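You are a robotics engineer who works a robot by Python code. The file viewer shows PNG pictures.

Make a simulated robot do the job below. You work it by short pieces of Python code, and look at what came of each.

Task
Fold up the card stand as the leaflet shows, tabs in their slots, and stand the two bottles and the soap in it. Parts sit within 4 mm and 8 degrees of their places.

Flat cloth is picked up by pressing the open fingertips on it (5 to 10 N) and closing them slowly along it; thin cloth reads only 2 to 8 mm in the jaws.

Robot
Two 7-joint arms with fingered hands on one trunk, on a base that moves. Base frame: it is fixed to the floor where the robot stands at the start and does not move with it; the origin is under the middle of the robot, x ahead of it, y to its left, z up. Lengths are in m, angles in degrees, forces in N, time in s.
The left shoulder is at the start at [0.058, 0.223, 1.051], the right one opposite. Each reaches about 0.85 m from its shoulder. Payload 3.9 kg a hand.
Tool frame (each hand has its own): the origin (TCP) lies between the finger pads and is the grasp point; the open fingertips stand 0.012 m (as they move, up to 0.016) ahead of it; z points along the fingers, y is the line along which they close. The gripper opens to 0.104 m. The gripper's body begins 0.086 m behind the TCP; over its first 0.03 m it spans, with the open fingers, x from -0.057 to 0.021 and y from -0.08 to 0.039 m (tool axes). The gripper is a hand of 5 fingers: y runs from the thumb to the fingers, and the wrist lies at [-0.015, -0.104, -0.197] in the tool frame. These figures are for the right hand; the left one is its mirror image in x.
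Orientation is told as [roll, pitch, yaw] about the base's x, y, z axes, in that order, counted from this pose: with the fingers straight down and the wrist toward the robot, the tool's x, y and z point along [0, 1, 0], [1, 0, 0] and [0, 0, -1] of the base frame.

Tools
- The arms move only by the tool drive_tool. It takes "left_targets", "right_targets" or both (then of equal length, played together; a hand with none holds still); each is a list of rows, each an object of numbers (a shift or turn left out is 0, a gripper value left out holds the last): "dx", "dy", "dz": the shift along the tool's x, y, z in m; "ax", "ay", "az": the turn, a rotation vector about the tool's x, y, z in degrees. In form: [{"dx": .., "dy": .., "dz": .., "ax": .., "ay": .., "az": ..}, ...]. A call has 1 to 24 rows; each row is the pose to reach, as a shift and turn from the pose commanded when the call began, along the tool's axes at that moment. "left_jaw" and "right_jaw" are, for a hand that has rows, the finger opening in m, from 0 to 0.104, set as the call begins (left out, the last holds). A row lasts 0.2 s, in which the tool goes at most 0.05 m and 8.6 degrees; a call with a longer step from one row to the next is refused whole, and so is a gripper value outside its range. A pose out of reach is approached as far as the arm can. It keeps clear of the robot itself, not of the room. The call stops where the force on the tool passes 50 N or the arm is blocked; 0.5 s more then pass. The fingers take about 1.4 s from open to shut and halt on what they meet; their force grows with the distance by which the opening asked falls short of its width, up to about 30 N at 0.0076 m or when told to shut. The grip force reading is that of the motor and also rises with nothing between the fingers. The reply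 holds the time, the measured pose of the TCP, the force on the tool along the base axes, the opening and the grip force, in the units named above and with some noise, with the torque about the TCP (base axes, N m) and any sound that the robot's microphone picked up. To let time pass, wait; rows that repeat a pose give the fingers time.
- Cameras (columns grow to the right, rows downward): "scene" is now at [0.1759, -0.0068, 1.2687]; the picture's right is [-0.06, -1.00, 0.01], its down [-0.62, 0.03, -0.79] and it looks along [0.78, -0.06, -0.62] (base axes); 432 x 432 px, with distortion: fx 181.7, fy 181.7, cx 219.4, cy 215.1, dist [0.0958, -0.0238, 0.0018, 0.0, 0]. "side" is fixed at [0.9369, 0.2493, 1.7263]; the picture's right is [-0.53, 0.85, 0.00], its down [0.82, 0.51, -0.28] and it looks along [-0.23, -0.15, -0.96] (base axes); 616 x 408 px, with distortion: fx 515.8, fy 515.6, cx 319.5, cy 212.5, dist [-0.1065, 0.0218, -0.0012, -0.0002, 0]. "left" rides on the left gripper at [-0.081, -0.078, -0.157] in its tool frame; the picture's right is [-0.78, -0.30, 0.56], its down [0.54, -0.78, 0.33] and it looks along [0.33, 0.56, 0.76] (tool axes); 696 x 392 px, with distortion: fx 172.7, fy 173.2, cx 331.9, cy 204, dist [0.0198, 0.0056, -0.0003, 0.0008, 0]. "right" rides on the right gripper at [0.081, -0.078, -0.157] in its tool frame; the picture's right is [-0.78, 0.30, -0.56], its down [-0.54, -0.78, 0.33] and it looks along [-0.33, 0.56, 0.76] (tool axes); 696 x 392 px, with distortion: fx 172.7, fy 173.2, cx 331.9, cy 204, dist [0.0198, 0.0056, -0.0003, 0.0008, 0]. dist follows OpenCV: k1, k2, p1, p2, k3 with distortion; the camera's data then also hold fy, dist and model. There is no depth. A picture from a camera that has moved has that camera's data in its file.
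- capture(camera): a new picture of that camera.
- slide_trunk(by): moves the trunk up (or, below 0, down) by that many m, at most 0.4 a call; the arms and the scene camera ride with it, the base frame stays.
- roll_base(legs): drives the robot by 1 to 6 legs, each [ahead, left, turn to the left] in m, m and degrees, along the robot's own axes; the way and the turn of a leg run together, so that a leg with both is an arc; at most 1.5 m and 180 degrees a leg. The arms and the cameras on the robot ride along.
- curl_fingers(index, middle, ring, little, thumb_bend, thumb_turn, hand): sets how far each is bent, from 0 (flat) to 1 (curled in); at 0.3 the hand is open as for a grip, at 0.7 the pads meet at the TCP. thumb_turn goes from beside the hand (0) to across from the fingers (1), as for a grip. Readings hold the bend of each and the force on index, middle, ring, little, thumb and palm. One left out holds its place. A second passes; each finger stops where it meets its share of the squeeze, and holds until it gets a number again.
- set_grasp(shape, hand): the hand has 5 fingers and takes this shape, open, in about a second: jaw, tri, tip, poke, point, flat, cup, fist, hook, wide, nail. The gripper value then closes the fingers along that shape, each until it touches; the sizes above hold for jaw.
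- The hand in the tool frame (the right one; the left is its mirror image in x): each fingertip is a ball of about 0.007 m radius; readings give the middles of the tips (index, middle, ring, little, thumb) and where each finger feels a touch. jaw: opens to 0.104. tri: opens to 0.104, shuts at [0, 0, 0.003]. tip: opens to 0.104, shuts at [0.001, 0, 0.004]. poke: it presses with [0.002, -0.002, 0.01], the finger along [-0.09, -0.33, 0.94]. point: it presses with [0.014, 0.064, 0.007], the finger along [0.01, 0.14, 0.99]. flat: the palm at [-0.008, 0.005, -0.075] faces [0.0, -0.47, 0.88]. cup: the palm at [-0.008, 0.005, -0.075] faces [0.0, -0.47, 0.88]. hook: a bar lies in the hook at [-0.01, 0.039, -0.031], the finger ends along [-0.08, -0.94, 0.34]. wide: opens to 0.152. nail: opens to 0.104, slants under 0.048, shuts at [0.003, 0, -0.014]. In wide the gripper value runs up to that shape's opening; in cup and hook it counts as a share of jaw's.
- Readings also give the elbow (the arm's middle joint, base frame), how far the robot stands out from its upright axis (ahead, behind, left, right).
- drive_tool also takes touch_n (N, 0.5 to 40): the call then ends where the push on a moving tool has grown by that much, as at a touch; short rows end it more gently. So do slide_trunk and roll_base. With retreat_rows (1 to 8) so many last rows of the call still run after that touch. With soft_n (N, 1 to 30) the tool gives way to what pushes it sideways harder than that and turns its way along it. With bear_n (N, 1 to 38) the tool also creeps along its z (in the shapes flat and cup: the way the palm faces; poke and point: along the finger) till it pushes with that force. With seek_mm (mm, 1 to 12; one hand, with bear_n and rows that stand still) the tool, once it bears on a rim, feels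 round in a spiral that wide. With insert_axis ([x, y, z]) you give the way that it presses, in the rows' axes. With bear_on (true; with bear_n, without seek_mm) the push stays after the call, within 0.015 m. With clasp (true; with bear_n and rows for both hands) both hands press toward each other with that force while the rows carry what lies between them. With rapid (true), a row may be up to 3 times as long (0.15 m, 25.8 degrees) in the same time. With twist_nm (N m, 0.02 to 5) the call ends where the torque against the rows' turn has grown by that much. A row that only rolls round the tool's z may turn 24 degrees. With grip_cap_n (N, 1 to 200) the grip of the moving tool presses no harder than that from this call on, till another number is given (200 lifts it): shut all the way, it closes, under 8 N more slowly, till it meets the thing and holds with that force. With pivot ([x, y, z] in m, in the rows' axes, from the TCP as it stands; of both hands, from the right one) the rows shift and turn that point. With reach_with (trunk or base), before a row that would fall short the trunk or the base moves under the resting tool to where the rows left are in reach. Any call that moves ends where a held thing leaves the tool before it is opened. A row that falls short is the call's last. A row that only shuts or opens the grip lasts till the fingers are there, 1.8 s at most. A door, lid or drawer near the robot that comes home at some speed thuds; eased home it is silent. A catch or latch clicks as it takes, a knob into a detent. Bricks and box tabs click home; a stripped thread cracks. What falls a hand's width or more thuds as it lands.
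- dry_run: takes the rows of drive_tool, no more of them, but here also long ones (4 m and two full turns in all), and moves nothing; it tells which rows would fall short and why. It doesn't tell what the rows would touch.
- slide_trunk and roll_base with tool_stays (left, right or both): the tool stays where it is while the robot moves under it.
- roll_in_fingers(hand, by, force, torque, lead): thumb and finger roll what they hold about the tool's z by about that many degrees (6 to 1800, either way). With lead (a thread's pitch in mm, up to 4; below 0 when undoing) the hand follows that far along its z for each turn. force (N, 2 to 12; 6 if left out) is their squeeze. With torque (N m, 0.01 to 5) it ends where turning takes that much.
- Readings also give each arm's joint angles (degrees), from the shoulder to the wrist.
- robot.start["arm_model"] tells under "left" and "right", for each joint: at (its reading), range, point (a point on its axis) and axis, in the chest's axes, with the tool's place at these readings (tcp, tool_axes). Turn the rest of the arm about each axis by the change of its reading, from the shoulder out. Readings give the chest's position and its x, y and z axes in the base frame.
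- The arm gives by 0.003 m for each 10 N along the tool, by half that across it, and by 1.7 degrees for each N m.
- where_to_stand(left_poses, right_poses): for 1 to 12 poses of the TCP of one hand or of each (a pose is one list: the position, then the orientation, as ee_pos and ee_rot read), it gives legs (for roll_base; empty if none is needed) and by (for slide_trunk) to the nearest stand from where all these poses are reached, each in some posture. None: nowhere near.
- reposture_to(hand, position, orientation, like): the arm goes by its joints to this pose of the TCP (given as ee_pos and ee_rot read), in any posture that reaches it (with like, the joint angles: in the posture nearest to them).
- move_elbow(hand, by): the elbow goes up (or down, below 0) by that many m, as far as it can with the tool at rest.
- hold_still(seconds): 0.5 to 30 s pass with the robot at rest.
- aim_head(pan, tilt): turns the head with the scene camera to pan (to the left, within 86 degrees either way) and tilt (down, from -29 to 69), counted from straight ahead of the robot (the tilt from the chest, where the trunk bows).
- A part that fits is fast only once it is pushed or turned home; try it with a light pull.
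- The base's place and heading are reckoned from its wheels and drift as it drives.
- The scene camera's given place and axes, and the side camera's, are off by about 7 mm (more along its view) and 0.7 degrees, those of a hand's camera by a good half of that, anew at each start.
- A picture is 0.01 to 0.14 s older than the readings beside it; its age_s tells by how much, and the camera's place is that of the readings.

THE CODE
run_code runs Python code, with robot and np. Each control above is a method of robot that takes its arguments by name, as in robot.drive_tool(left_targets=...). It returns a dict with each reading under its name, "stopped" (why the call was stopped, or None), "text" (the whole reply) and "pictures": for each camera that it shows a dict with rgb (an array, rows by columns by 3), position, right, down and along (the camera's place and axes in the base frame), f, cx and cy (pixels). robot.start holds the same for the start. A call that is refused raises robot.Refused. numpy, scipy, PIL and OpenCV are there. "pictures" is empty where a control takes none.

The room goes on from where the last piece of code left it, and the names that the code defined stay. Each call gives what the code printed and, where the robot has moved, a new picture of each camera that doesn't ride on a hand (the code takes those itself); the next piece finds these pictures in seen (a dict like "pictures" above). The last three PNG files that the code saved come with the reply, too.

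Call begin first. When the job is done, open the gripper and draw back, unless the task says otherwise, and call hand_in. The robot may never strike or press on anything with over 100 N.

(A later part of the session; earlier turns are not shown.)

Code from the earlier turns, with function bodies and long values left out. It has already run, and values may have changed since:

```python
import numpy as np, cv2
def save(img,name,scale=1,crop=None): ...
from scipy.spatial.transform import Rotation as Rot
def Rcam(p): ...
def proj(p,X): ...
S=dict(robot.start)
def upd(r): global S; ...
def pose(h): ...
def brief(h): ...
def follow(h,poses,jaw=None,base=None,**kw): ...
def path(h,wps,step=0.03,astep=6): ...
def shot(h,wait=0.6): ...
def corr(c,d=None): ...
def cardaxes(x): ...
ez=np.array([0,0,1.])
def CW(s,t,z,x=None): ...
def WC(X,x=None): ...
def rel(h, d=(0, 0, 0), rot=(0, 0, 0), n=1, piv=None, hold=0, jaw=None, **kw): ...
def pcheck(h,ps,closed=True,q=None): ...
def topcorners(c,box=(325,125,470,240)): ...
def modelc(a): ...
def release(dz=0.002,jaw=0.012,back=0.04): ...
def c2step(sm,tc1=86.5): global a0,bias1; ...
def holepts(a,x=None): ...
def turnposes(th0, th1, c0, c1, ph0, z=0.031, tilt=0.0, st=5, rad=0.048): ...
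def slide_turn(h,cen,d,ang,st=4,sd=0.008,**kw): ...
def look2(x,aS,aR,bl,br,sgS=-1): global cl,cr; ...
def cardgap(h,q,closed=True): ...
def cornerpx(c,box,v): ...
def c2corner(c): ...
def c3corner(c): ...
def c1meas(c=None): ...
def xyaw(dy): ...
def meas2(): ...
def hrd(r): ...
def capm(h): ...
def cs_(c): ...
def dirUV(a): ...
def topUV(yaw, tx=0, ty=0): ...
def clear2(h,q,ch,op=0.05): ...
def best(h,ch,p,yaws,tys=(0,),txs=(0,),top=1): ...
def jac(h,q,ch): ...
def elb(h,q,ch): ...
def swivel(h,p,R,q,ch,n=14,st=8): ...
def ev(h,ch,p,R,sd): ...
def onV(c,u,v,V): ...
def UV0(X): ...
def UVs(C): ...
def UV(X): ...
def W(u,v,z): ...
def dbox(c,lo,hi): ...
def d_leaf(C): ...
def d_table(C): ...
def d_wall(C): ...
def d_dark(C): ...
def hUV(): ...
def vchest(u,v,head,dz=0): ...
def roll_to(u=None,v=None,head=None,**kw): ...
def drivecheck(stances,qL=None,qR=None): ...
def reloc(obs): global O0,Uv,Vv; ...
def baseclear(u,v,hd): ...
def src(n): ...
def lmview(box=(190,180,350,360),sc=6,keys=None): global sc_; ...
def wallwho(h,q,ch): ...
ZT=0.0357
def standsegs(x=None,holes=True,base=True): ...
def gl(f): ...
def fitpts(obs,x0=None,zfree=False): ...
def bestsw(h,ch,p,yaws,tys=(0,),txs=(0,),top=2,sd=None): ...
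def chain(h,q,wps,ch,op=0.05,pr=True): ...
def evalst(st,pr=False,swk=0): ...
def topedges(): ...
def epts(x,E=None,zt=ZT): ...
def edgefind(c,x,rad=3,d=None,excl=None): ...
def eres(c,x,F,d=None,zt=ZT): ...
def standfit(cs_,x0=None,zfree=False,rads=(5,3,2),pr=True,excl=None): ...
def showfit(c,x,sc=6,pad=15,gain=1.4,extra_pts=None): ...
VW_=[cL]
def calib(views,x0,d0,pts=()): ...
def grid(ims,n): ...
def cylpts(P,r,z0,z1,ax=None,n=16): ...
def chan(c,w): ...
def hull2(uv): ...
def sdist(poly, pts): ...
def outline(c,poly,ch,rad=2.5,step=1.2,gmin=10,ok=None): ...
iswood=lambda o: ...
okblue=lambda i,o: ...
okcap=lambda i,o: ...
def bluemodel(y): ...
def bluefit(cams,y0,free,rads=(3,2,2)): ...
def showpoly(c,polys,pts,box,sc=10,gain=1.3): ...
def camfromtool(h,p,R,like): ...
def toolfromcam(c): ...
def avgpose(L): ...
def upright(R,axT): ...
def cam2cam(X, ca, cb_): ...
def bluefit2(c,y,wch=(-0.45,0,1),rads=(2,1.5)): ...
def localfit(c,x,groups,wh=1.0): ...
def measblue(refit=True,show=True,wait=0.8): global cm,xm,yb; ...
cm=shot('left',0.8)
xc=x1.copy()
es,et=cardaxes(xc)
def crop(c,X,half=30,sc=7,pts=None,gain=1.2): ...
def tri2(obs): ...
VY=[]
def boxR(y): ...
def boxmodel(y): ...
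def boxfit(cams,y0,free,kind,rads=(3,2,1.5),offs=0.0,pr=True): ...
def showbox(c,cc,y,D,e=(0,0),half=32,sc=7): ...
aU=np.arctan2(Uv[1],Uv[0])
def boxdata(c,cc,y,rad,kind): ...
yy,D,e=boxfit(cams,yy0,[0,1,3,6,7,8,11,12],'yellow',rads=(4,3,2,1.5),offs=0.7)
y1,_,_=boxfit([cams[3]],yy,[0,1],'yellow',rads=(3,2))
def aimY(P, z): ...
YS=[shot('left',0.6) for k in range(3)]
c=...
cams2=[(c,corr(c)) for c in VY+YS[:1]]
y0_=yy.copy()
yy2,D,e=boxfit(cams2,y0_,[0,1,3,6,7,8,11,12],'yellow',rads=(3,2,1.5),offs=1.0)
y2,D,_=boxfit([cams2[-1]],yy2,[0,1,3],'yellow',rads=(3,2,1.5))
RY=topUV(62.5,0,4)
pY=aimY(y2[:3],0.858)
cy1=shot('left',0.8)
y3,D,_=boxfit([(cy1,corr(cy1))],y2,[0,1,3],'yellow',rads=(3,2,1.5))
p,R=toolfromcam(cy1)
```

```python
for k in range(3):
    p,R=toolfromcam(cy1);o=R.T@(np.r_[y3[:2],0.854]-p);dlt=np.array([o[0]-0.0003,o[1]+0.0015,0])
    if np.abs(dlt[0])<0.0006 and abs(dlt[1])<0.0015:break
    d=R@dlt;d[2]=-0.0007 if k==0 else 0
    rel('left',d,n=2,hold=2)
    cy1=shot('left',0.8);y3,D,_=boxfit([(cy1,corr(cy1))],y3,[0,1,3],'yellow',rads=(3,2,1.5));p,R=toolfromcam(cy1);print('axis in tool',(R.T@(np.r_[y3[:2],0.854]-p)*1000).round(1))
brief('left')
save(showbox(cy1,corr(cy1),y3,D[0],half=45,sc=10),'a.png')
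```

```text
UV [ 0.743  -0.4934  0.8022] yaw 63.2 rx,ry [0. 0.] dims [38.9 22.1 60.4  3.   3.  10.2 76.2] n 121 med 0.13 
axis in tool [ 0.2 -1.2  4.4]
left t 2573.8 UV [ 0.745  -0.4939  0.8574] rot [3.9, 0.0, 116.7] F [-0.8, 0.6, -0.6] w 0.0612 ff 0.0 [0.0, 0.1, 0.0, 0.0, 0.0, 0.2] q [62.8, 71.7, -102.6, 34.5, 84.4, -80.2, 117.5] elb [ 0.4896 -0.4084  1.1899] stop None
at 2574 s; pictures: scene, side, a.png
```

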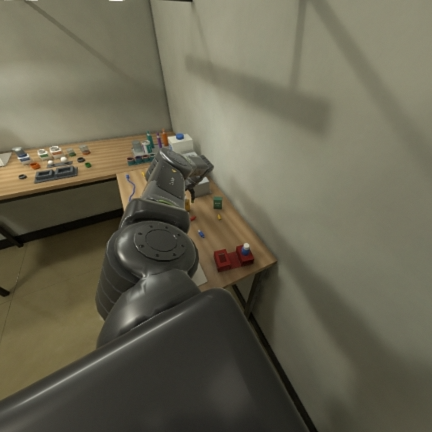

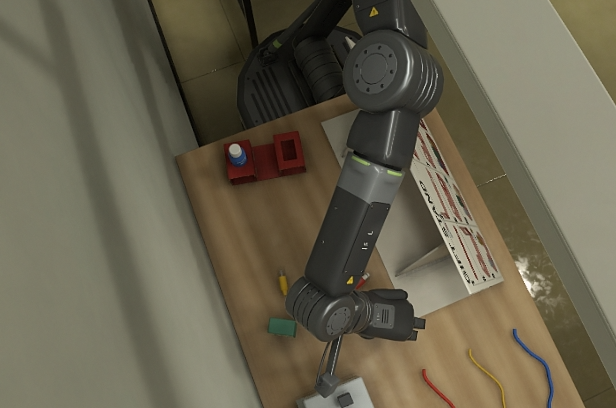

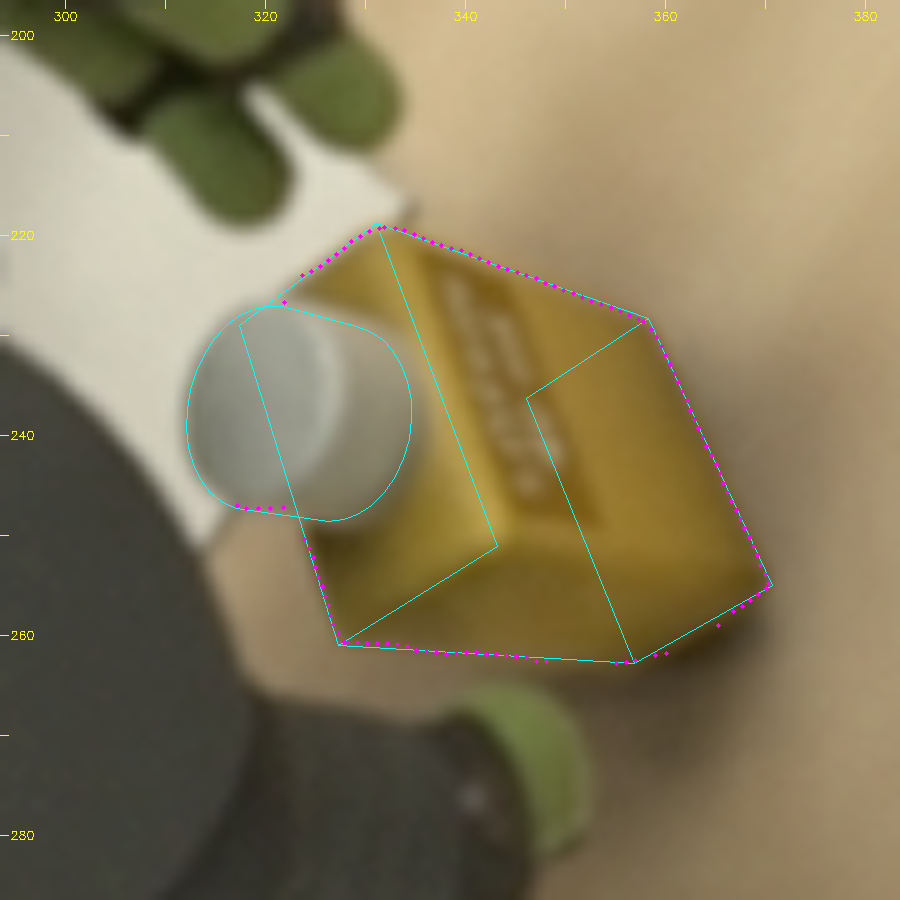

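```python
r=rel('left',n=1,hold=5,jaw=0.0,grip_cap_n=5);print(hrd(r))
cy2=shot('left',1.0);brief('left');print(np.round(S['left_fingertips'],4)[[0,1,4]])
TG=avgpose([toolfromcam(cy1),toolfromcam(cy2),cy1['tool'],cy2['tool']]);cg=corr(camfromtool('left',*TG,cy2))
yref,_,_=boxfit([(cy1,cg)],y3,[0,1,3,4,5],'yellow')
y4,D,_=boxfit([(cy2,cg)],yref,[0,1,3,4,5],'yellow',rads=(4,3,2,1.5))
save(showbox(cy2,cg,y4,D[0],half=45,sc=10),'a.png')
```

```text
[]
left t 2577.2 UV [ 0.745  -0.4939  0.8573] rot [3.9, 0.0, 116.7] F [-0.3, 0.1, -0.4] w 0.0352 ff 4.7 [2.4, 2.4, 0.0, 0.1, 5.0, 0.0] q [62.8, 71.7, -102.6, 34.5, 84.4, -80.1, 117.5] elb [ 0.4896 -0.4084  1.1899] stop None
[[-0.0089  0.0232  0.0035]
 [ 0.0078  0.0236  0.0034]
 [-0.0003 -0.0287  0.003 ]]
UV [ 0.7434 -0.4946  0.8022] yaw 63.4 rx,ry [-0.5  0.3] dims [38.9 22.1 60.4  3.   3.  10.2 76.2] n 126 med 0.1 
UV [ 0.7441 -0.4939  0.8022] yaw 63.8 rx,ry [-0.5 -0.1] dims [38.9 22.1 60.4  3.   3.  10.2 76.2] n 90 med 0.11
at 2577 s; pictures: scene, side, a.png
```

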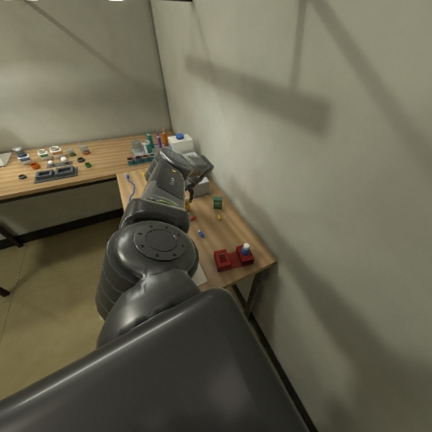

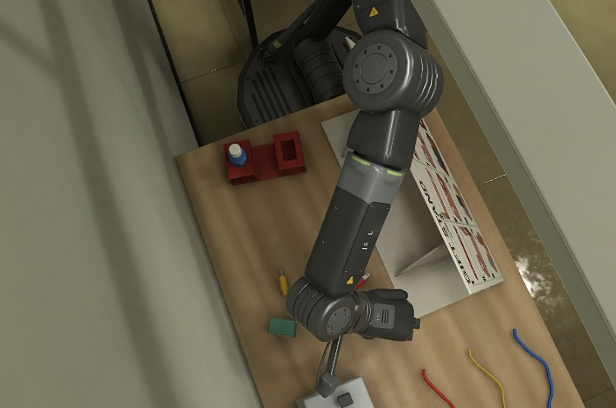

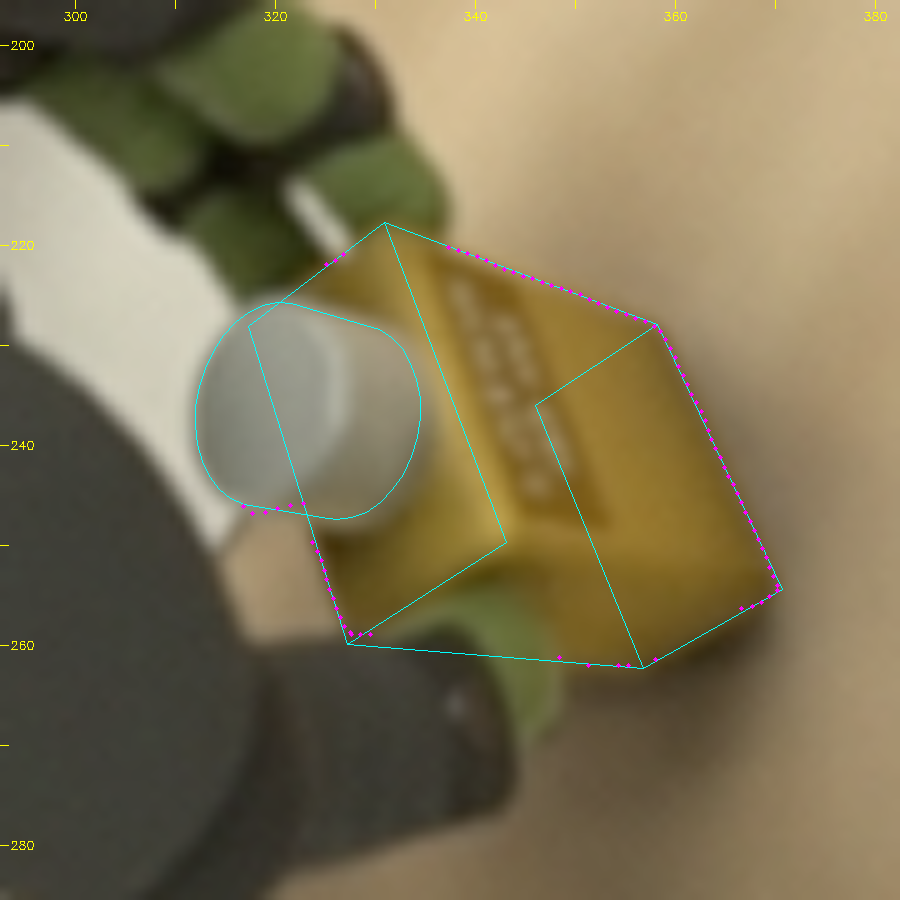

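```python
pA,RA=pose('left')
r=rel('left',(0,0,0.03),n=6);print(hrd(r))
ps=path('left',[(pA+0.06*ez,RA),(W(0.66,-0.53,0.93),topUV(40,0,4)),(W(0.49,-0.535,0.925),topUV(-5,0,4))],step=0.015,astep=4)
Q=pcheck('left',ps)
follow('left',ps);cy3=shot('left',1.0);brief('left');print(np.round(S['left_fingertips'],4)[[0,1,4]],S['left_mean force'])
y5,D,_=boxfit([(cy3,cg)],y4,[0,1,3,4,5],'yellow',rads=(4,3,2,1.5))
save(showbox(cy3,cg,y5,D[0],half=45,sc=10),'a.png')
```

```text
[]
left 22 err 0.0002 marg 18.3 clear [0.03  0.027 0.047 0.66  0.302] card 0.094 arm 0.316 q [  82.   97. -109.  126.   43.  -89.  121.]
left t 2584.9 UV [ 0.4893 -0.5362  0.9252] rot [3.8, 0.2, 49.9] F [-0.2, -0.1, -0.2] w 0.0353 ff 4.9 [1.9, 2.9, 0.0, 0.0, 5.0, 0.0] q [74.9, 96.9, -102.5, 125.9, 43.3, -88.4, 121.6] elb [ 0.5072 -0.2813  1.2481] stop None
[[-0.0089  0.0232  0.0035]
 [ 0.0089  0.0231  0.0045]
 [-0.0004 -0.0275  0.0028]] [0.08, 0.11, -0.62]
UV [ 0.7439 -0.4935  0.8022] yaw 63.8 rx,ry [0.4 0.3] dims [38.9 22.1 60.4  3.   3.  10.2 76.2] n 97 med 0.1
at 2585 s; pictures: scene, side, a.png
```

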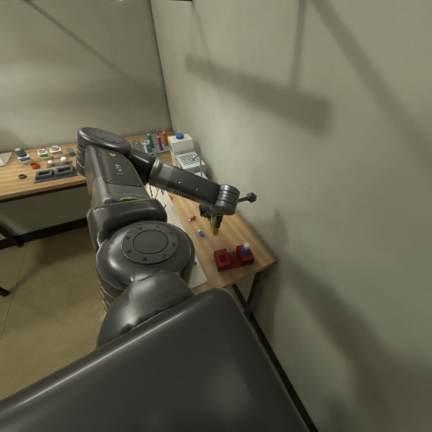

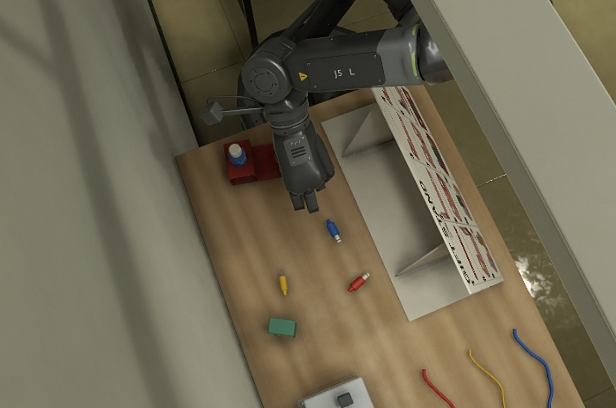

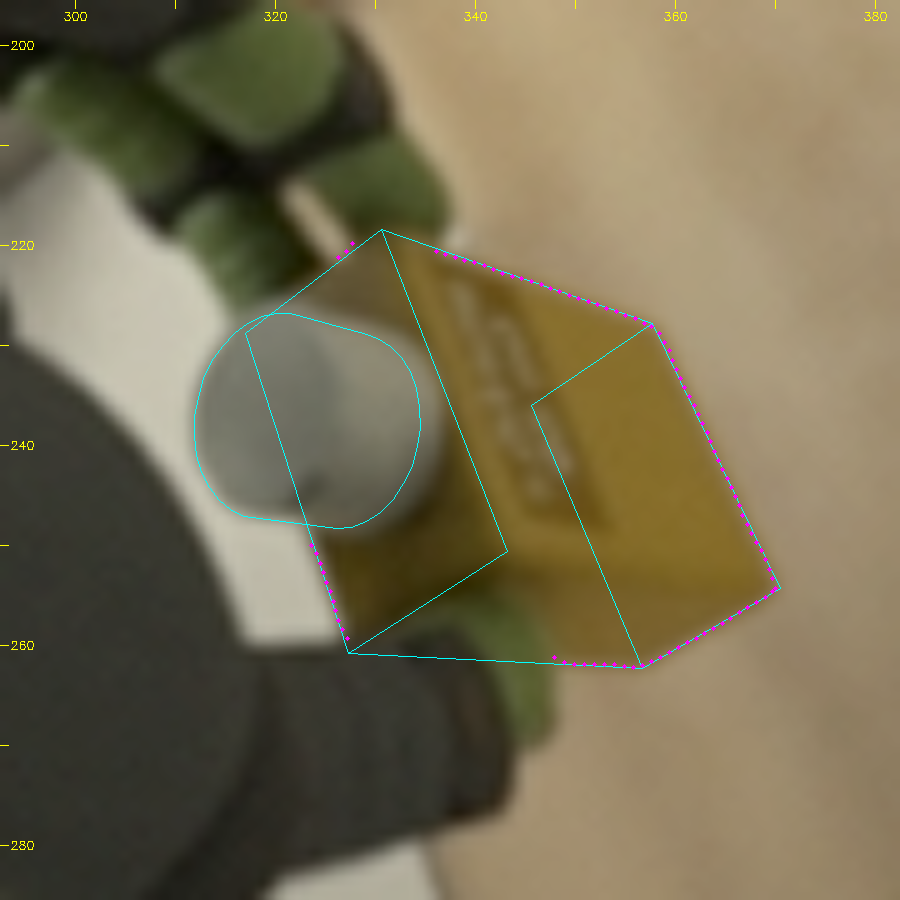

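```python
def toolfor(y,P,yaw):
    RbT=TG[1].T@boxR(y);fT=TG[1].T@(y[:3]-TG[0]);R=Rot.from_rotvec([0,0,yaw]).as_matrix()@RbT.T;return P-R@fT,R
pI,RI=toolfor(y5,CW(.048,0,ZT+0.016),xc[3]-np.pi/2)
ps=path('left',[(pI+0.008*ez,RI),(pI,RI)],step=0.012,astep=3);Q=pcheck('left',ps)
follow('left',ps,touch_n=5);brief('left')
qn=np.array(S['left_joint angles'])
for k,qq in swivel('left',*pose('left'),qn,None,n=3,st=12):print(k,qq.round(),clear2('left',qq,None).round(3),UV(elb('left',qq,None)).round(3))
```

```text
left 11 err 0.0002 marg 3.2 clear [0.048 0.098 0.083 0.661 0.198] card 0.055 arm 0.316 q [  71.   86. -107.  140.   38.  -98.  137.]
left t 2590.0 UV [ 0.3825 -0.5188  0.9133] rot [4.0, 0.5, 41.9] F [0.1, 0.2, 0.0] w 0.0353 ff 5.1 [2.1, 2.9, 0.1, 0.0, 4.8, 0.0] q [73.1, 86.4, -109.6, 139.8, 37.5, -97.6, 136.9] elb [ 0.508  -0.3371  1.2337] stop None
-3 [  98.   85. -135.  140.   38.  -96.  138.] [0.051 0.1   0.111 0.2  ] [ 0.508 -0.34   1.242]
-2 [  90.   86. -127.  140.   38.  -97.  138.] [0.05  0.099 0.111 0.2  ] [ 0.508 -0.337  1.238]
-1 [  82.   86. -118.  140.   38.  -97.  137.] [0.049 0.099 0.111 0.2  ] [ 0.508 -0.335  1.235]
0 [  73.   86. -110.  140.   38.  -98.  137.] [0.048 0.099 0.111 0.199] [ 0.508 -0.333  1.232]
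1 [  65.   87. -101.  140.   37.  -98.  136.] [0.048 0.099 0.111 0.2  ] [ 0.508 -0.331  1.23 ]
2 [ 57.  87. -92. 140.  37. -98. 136.] [0.047 0.099 0.111 0.2  ] [ 0.508 -0.329  1.228]
3 [ 48.  87. -84. 140.  37. -99. 135.] [0.047 0.099 0.111 0.2  ] [ 0.508 -0.328  1.225]
at 2590 s; pictures: scene, side
```

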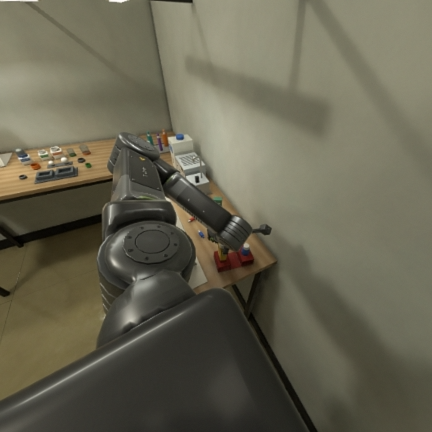

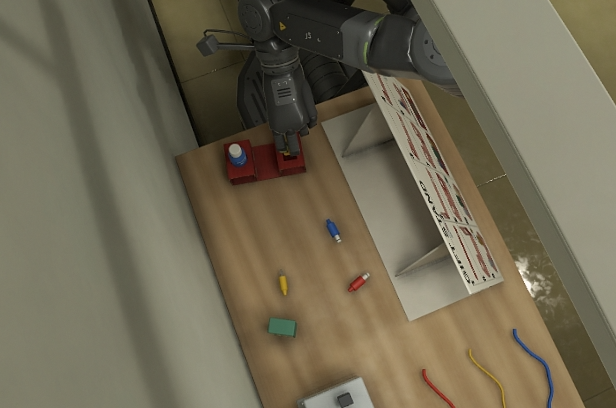

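```python
upd(robot.move_elbow(hand='left',by=0.007));brief('left')
def measbox(kind,s0,refit=True,show=True,wait=0.8,z0=ZT,extra_excl=True):
    global yh,cm,xm
    cm=shot('left',wait);cc=corr(cm)
    if refit:yh,D,_=boxfit([(cm,cg)],yh,[0,1,3,4,5],kind,rads=(2,1.5))
    B_,C_=boxmodel(yh);B_=cam2cam(B_,cg,cc);al=B_ if C_ is None else np.vstack([B_,cam2cam(C_,cg,cc)]);hs=[hull2(proj(cc,al)),hull2(proj(cc,cylpts(CW(-.048,0,0),0.015,ZT,0.078)))]
    if kind!='yellow':hs.append(hull2(proj(cc,np.array([CW(.048+a*.012,b*.02,z) for a in(1,-1) for b in(1,-1) for z in(ZT,0.07)]))))
    ex=lambda uv:min(sdist(h_,uv[None])[0] for h_ in hs)<2.5
    xm=standfit(cm,xc,rads=(4,2.5,2),excl=ex);xz=standfit(cm,xm,zfree=True,rads=(2,),excl=ex,pr=False)
    Q_=Rcam(cc)@Rcam(cg).T;Rb=Q_@boxR(yh);ft=cam2cam(yh[:3],cg,cc);a_,b_=cardaxes(xm)
    dy=(np.degrees(np.arctan2(Rb[1,0],Rb[0,0])-xm[3])+45)%90-45
    o1=WC(ft,xm)-[s0,0,z0];o2=WC(ft,xz)-[s0,0,z0]
    print('foot-hole mm (s,t,z)',(o1*1000).round(1),'zfree',(o2*1000).round(1),'dyaw',round(dy,1),'tilt s,t',np.degrees([Rb[:,2]@a_,Rb[:,2]@b_]).round(1),'ff',S['left_finger forces'],'F',S['left_mean force'])
    if show:save(showfit(cm,xm,8,12,1.5,np.vstack([np.linspace(B_[i],B_[(i+1)%4],8) for i in range(4)])),'a.png')
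    return o1,dy
yh=y5.copy();o,dy=measbox('yellow',.048)
```

```text
left t 2590.6 UV [ 0.3824 -0.5186  0.9138] rot [3.9, 0.5, 41.9] F [-0.3, -0.2, -0.8] w 0.0353 ff 5.3 [2.0, 2.9, 0.0, 0.0, 4.9, 0.1] q [73.1, 86.5, -109.6, 139.8, 37.5, -97.6, 136.8] elb [ 0.508  -0.3371  1.2337] stop None
UV [ 0.7443 -0.4946  0.8022] yaw 63.8 rx,ry [-0.4 -0.7] dims [38.9 22.1 60.4  3.   3.  10.2 76.2] n 95 med 0.1 
stand UV [ 0.3726 -0.5688  0.8042] yaw 79.02 n 51 med 0.21
foot-hole mm (s,t,z) [ 1.3  1.9 17.8] zfree [ 1.3  2.  18.4] dyaw -0.1 tilt s,t [ 0.4 -1.3] ff [2.3, 2.4, 0.0, 0.0, 4.6, 0.0] F [0.25, 0.36, -0.41]
at 2591 s; pictures: scene, side, a.png
```

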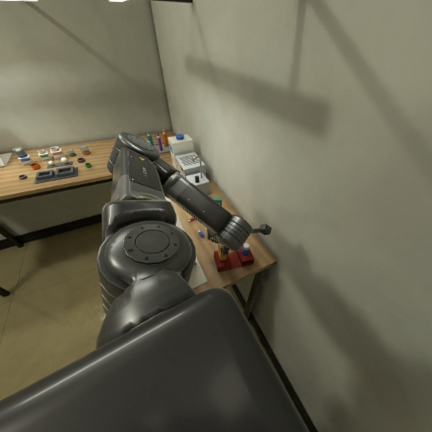

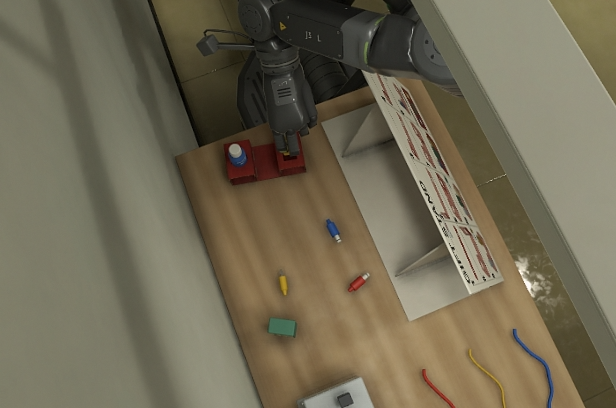

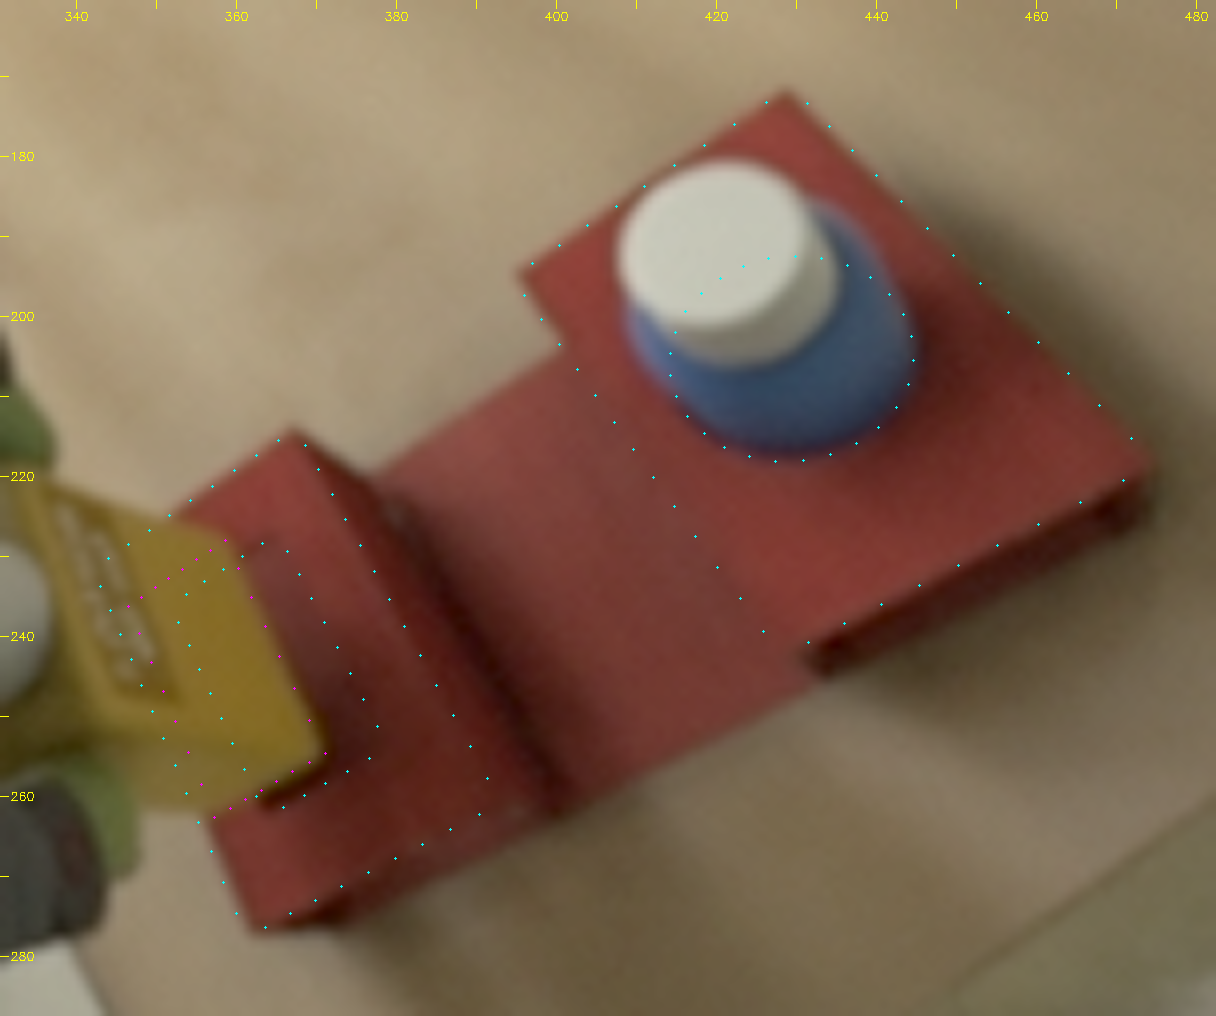

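```python
tgtY=np.array([-0.0007,0.0005])
r=rel('left',(tgtY[0]-o[0])*es+(tgtY[1]-o[1])*et+(0.006-o[2])*ez,n=4,hold=1)
o,dy=measbox('yellow',.048,show=False)
r=rel('left',(tgtY[0]-o[0])*es+(tgtY[1]-o[1])*et+(0.003-o[2])*ez,n=3,hold=1)
o,dy=measbox('yellow',.048);print(clear2('left',S['left_joint angles'],None).round(3))
```

```text
UV [ 0.7446 -0.4948  0.8022] yaw 63.1 rx,ry [-0.5 -1. ] dims [38.9 22.1 60.4  3.   3.  10.2 76.2] n 101 med 0.07 
stand UV [ 0.3731 -0.5676  0.8042] yaw 79.21 n 39 med 0.3
foot-hole mm (s,t,z) [-0.6  0.3  5.7] zfree [-0.4  0.6  7. ] dyaw -0.9 tilt s,t [ 0.6 -1.4] ff [2.3, 2.4, 0.0, 0.0, 4.7, 0.1] F [-0.15, -0.15, -0.42]
UV [ 0.7446 -0.4946  0.8022] yaw 63.7 rx,ry [-0.5 -0.8] dims [38.9 22.1 60.4  3.   3.  10.2 76.2] n 103 med 0.08 
stand UV [ 0.372  -0.5689  0.8042] yaw 79.18 n 43 med 0.32
foot-hole mm (s,t,z) [-0.9  0.9  3.4] zfree [-0.8  1.1  4.3] dyaw -0.3 tilt s,t [ 0.5 -1.4] ff [2.3, 2.4, 0.0, 0.0, 4.6, 0.0] F [-0.1, 0.16, -0.48]
[0.041 0.084 0.109 0.201]
at 2595 s; pictures: scene, side, a.png
```

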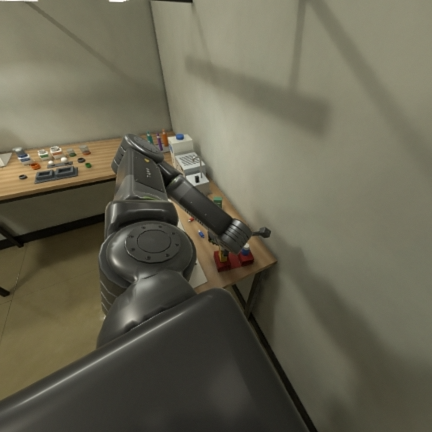

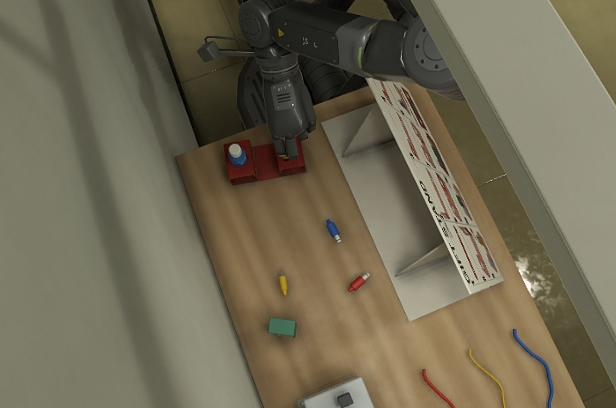

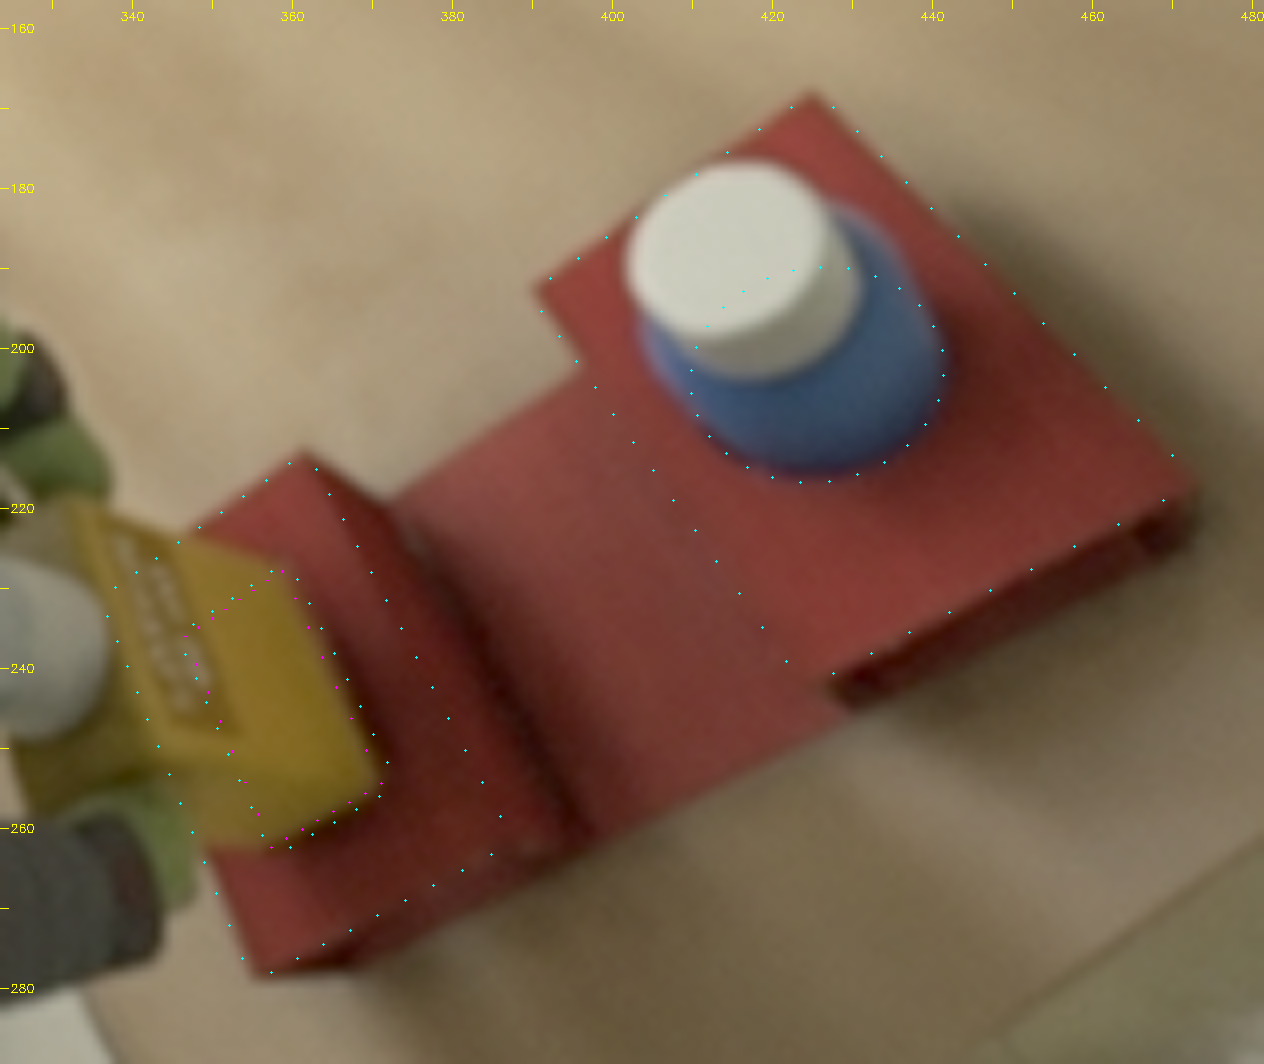

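```python
r=rel('left',0.0002*es-0.0005*et-0.001*ez,n=2,hold=1)
r=rel('left',-0.008*ez,n=8,touch_n=2);print(hrd(r));brief('left')
o,dy=measbox('yellow',.048,refit=False)
```

```text
[]
left t 2598.0 UV [ 0.3846 -0.5216  0.887 ] rot [4.0, 0.6, 41.8] F [-0.1, 0.1, -0.6] w 0.035 ff 4.6 [2.4, 2.6, 0.0, 0.0, 4.8, 0.0] q [70.1, 83.9, -111.1, 136.6, 34.8, -94.9, 139.2] elb [ 0.5065 -0.3497  1.2251] stop None
stand UV [ 0.3729 -0.5686  0.8042] yaw 79.05 n 43 med 0.23
foot-hole mm (s,t,z) [-0.9 -0.1 -6.4] zfree [-0.7  0.2 -4.9] dyaw -0.3 tilt s,t [ 0.5 -1.5] ff [2.3, 2.5, 0.1, 0.0, 4.8, 0.1] F [-0.06, -0.06, -0.84]
at 2599 s; pictures: scene, side, a.png
```

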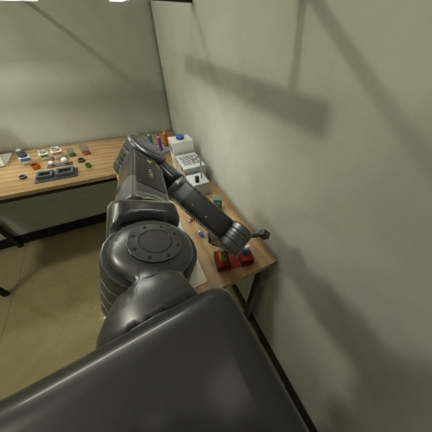

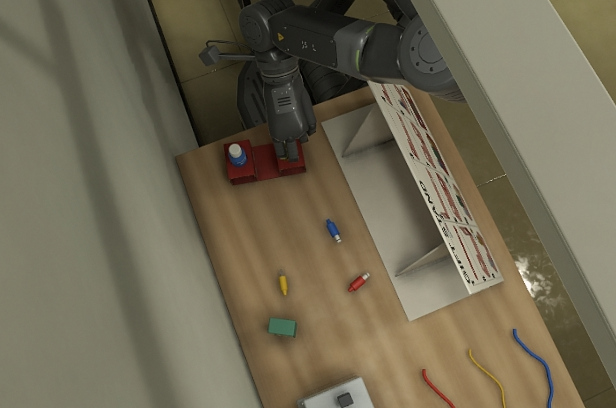

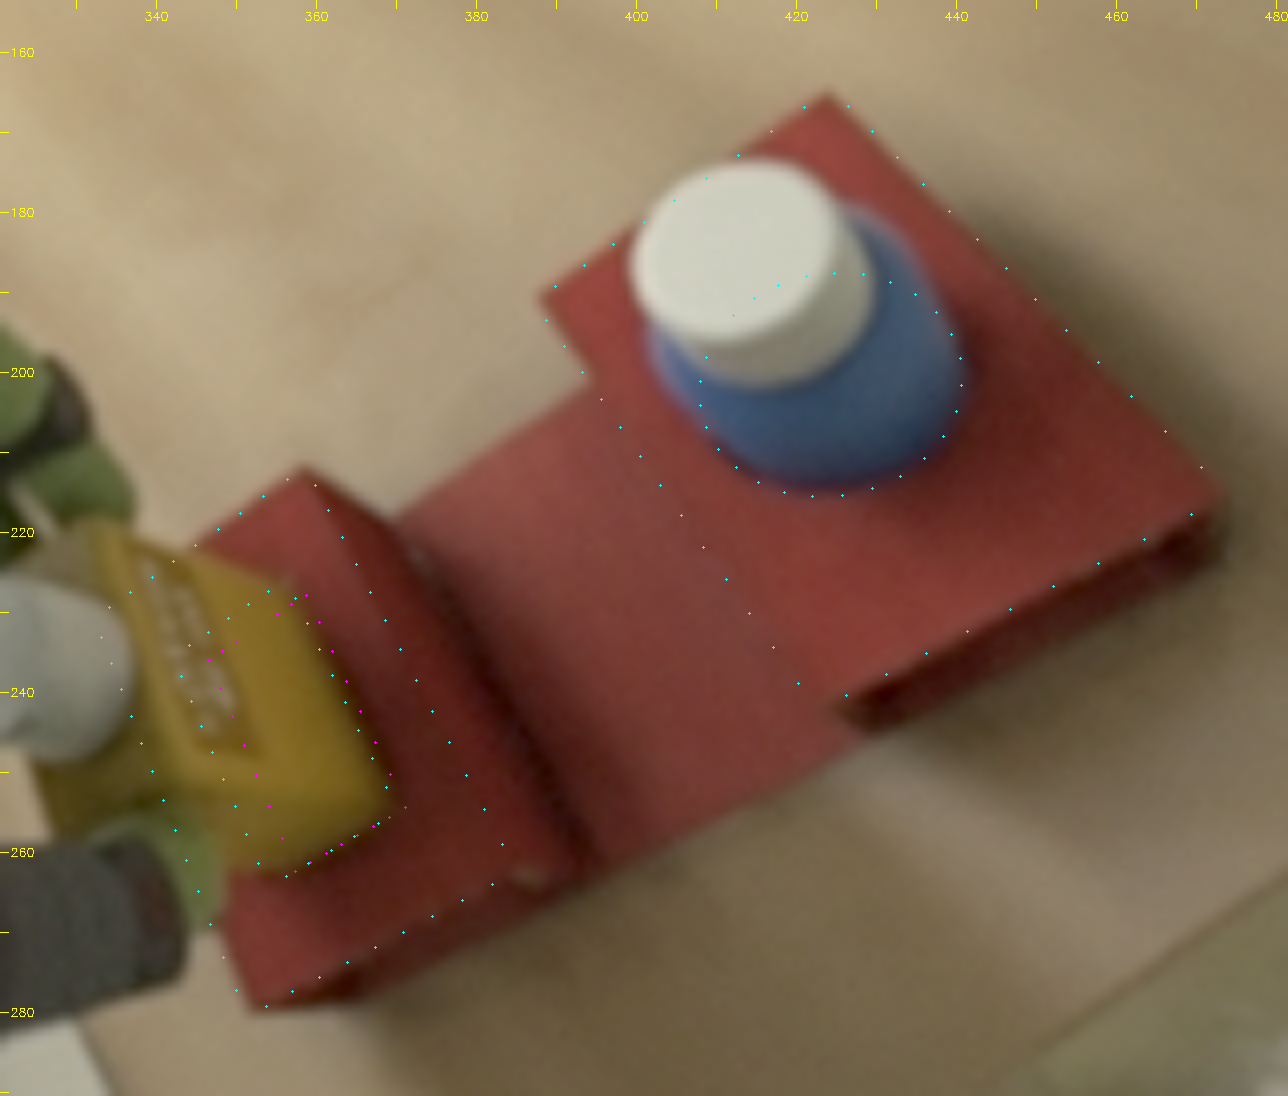

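```python
r=rel('left',-0.022*ez+0.0003*et,n=11,touch_n=2);print(hrd(r));brief('left');print(clear2('left',S['left_joint angles'],None,0.04).round(3))
if not r['stopped']:
    r=rel('left',-0.011*ez,n=15,touch_n=1.5);print(hrd(r));brief('left')
o,dy=measbox('yellow',.048,refit=False,z0=0);print(clear2('left',S['left_joint angles'],None,0.04).round(3))
```

```text
[]
left t 2601.3 UV [ 0.3836 -0.5219  0.8668] rot [4.1, 0.6, 41.9] F [-0.5, 0.4, -0.2] w 0.0339 ff 5.5 [2.5, 2.4, 0.1, 0.0, 5.0, 0.0] q [67.3, 81.4, -112.3, 133.8, 32.6, -92.9, 141.7] elb [ 0.5025 -0.3589  1.218 ] stop None
[0.027 0.053 0.109 0.202]
STOP stopped in row 13 (left hand): the force on the tool changed by as much as was asked; the commanded pose now lies on the row's line, as far along as the tool got
[]
left t 2604.3 UV [ 0.3834 -0.5207  0.8589] rot [4.1, 0.6, 41.9] F [-0.8, -0.3, 0.1] w 0.0346 ff 4.8 [2.3, 2.7, 0.0, 0.0, 5.1, 0.1] q [66.3, 80.7, -112.6, 132.9, 31.8, -92.2, 142.5] elb [ 0.5008 -0.3638  1.2156] stop stopped in row 13 (left hand): the force on the tool changed by as much as was asked; the commanded pose now lies on the row's line, as far along as the tool got
stand UV [ 0.3721 -0.5681  0.8042] yaw 79.17 n 34 med 0.16
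foot-hole mm (s,t,z) [-0.4  0.1 -0.3] zfree [-0.1  1.   1.6] dyaw -0.3 tilt s,t [ 0.5 -1.4] ff [2.1, 2.8, 0.0, 0.1, 5.1, 0.0] F [-0.09, -0.07, -0.26]
[0.023 0.046 0.109 0.202]
at 2605 s; pictures: scene, side, a.png
```

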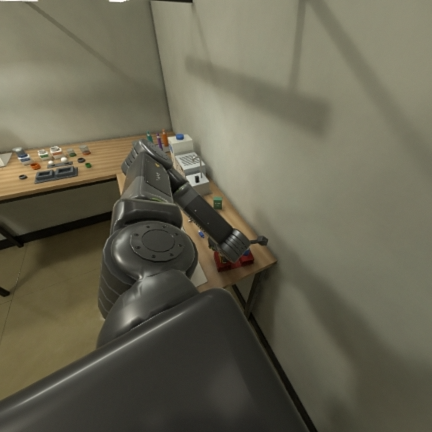

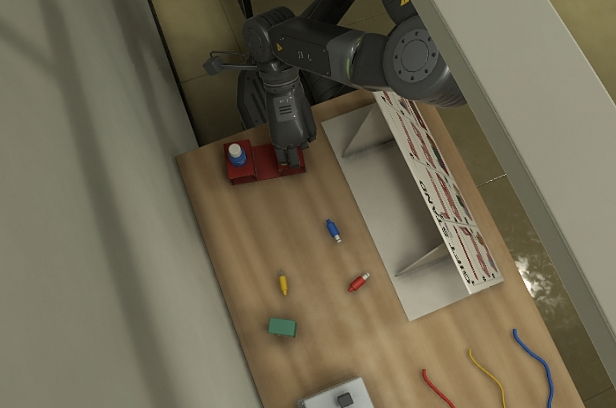

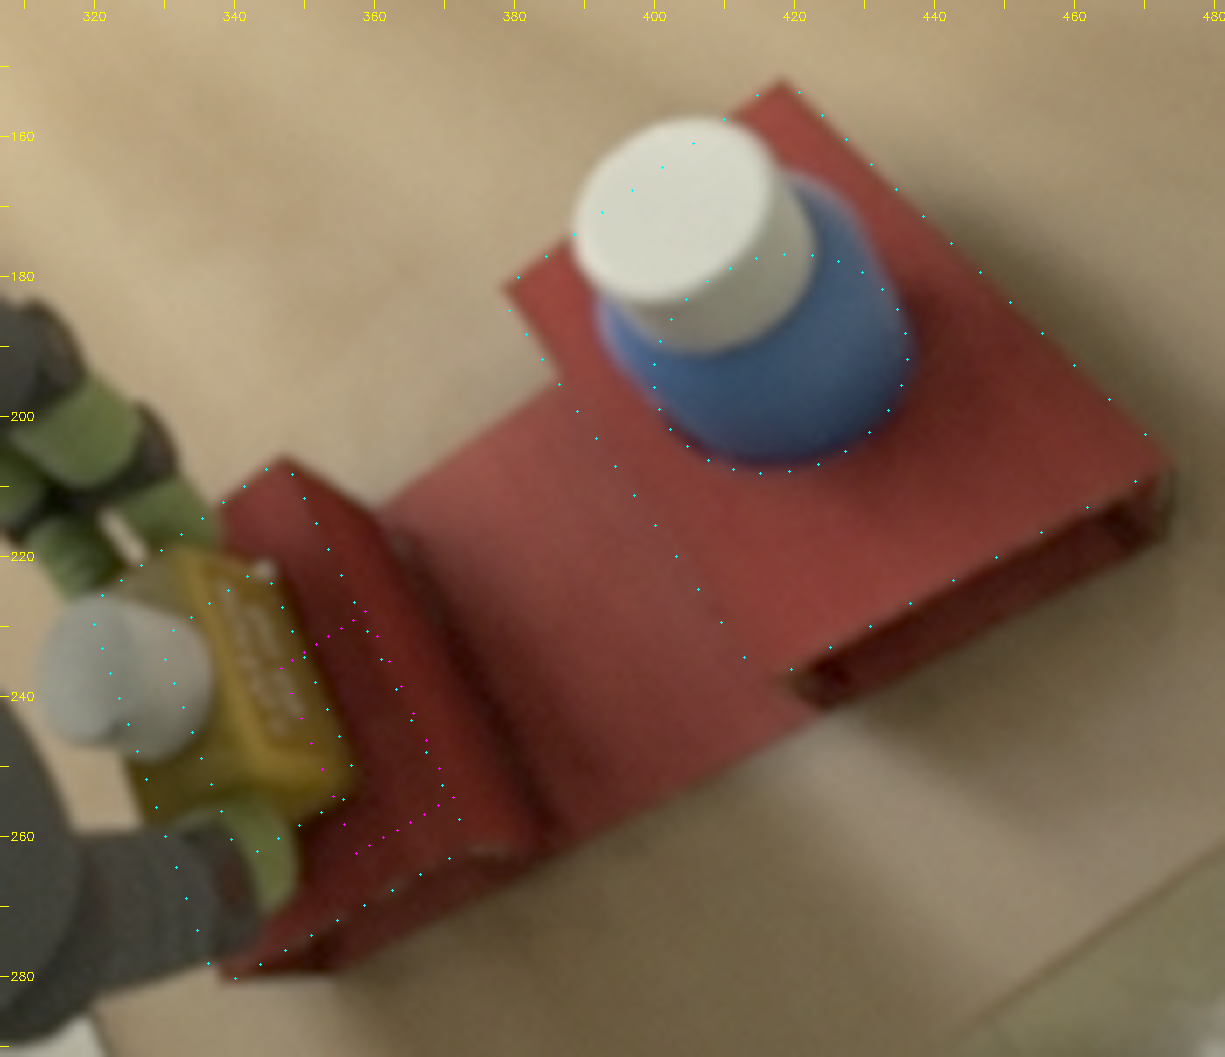

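```python
r=rel('left',n=1,hold=4,jaw=0.06);print(hrd(r));brief('left')
r=rel('left',(0,0,0.055),n=10,touch_n=3);print(hrd(r));brief('left')
cm=shot('left',0.8)
x1=standfit(cm,xc,rads=(4,2.5,2))
save(showfit(cm,x1,7,20,1.5,cylpts(CW(.048,0,0,x1),0.0103,0.0763,0.0763)),'a.png')
PS=W(0.686,-0.647,0.8022)
ys0=np.r_[PS,aU+np.radians(58),0,0,0.043,0.025,0.064,0.003,0.0001,0,0]
cams=[(c,corr(c)) for c in [VW_[4],VW_[5],VY[0],VY[1]]]
ys,D,e=boxfit(cams,ys0,[0,1,3,6,7,8],'soap',rads=(5,3,2,1.5),offs=1.0)
save(grid([showbox(c,cc,ys,d,e_,half=42,sc=7) for (c,cc),d,e_ in zip(cams,D,e)],2),'b.png')
```

```text
[]
left t 2607.3 UV [ 0.3834 -0.5208  0.859 ] rot [4.0, 0.6, 41.9] F [0.7, -0.1, 0.1] w 0.0611 ff 0.0 [0.1, 0.0, 0.1, 0.0, 0.1, 0.0] q [66.4, 80.7, -112.6, 132.9, 31.8, -92.2, 142.5] elb [ 0.5008 -0.3638  1.2156] stop None
[]
left t 2609.9 UV [ 0.3841 -0.5212  0.9134] rot [4.0, 0.6, 41.9] F [0.2, 0.1, 0.3] w 0.0611 ff 0.1 [0.0, 0.0, 0.0, 0.1, 0.0, 0.1] q [71.0, 86.6, -106.8, 139.6, 37.8, -97.6, 136.1] elb [ 0.5088 -0.3324  1.2365] stop None
stand UV [ 0.3722 -0.5672  0.8042] yaw 78.87 n 58 med 0.31
UV [ 0.6864 -0.6456  0.8022] yaw 60.9 rx,ry [0. 0.] dims [42.1 26.2 61.1  3.   0.1  0.   0. ] n 448 med 0.11 [[0.2, -1.9], [0.8, -0.3], [2.8, -0.0], [3.5, 5.0]]
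at 2611 s; pictures: scene, side, a.png, b.png
```

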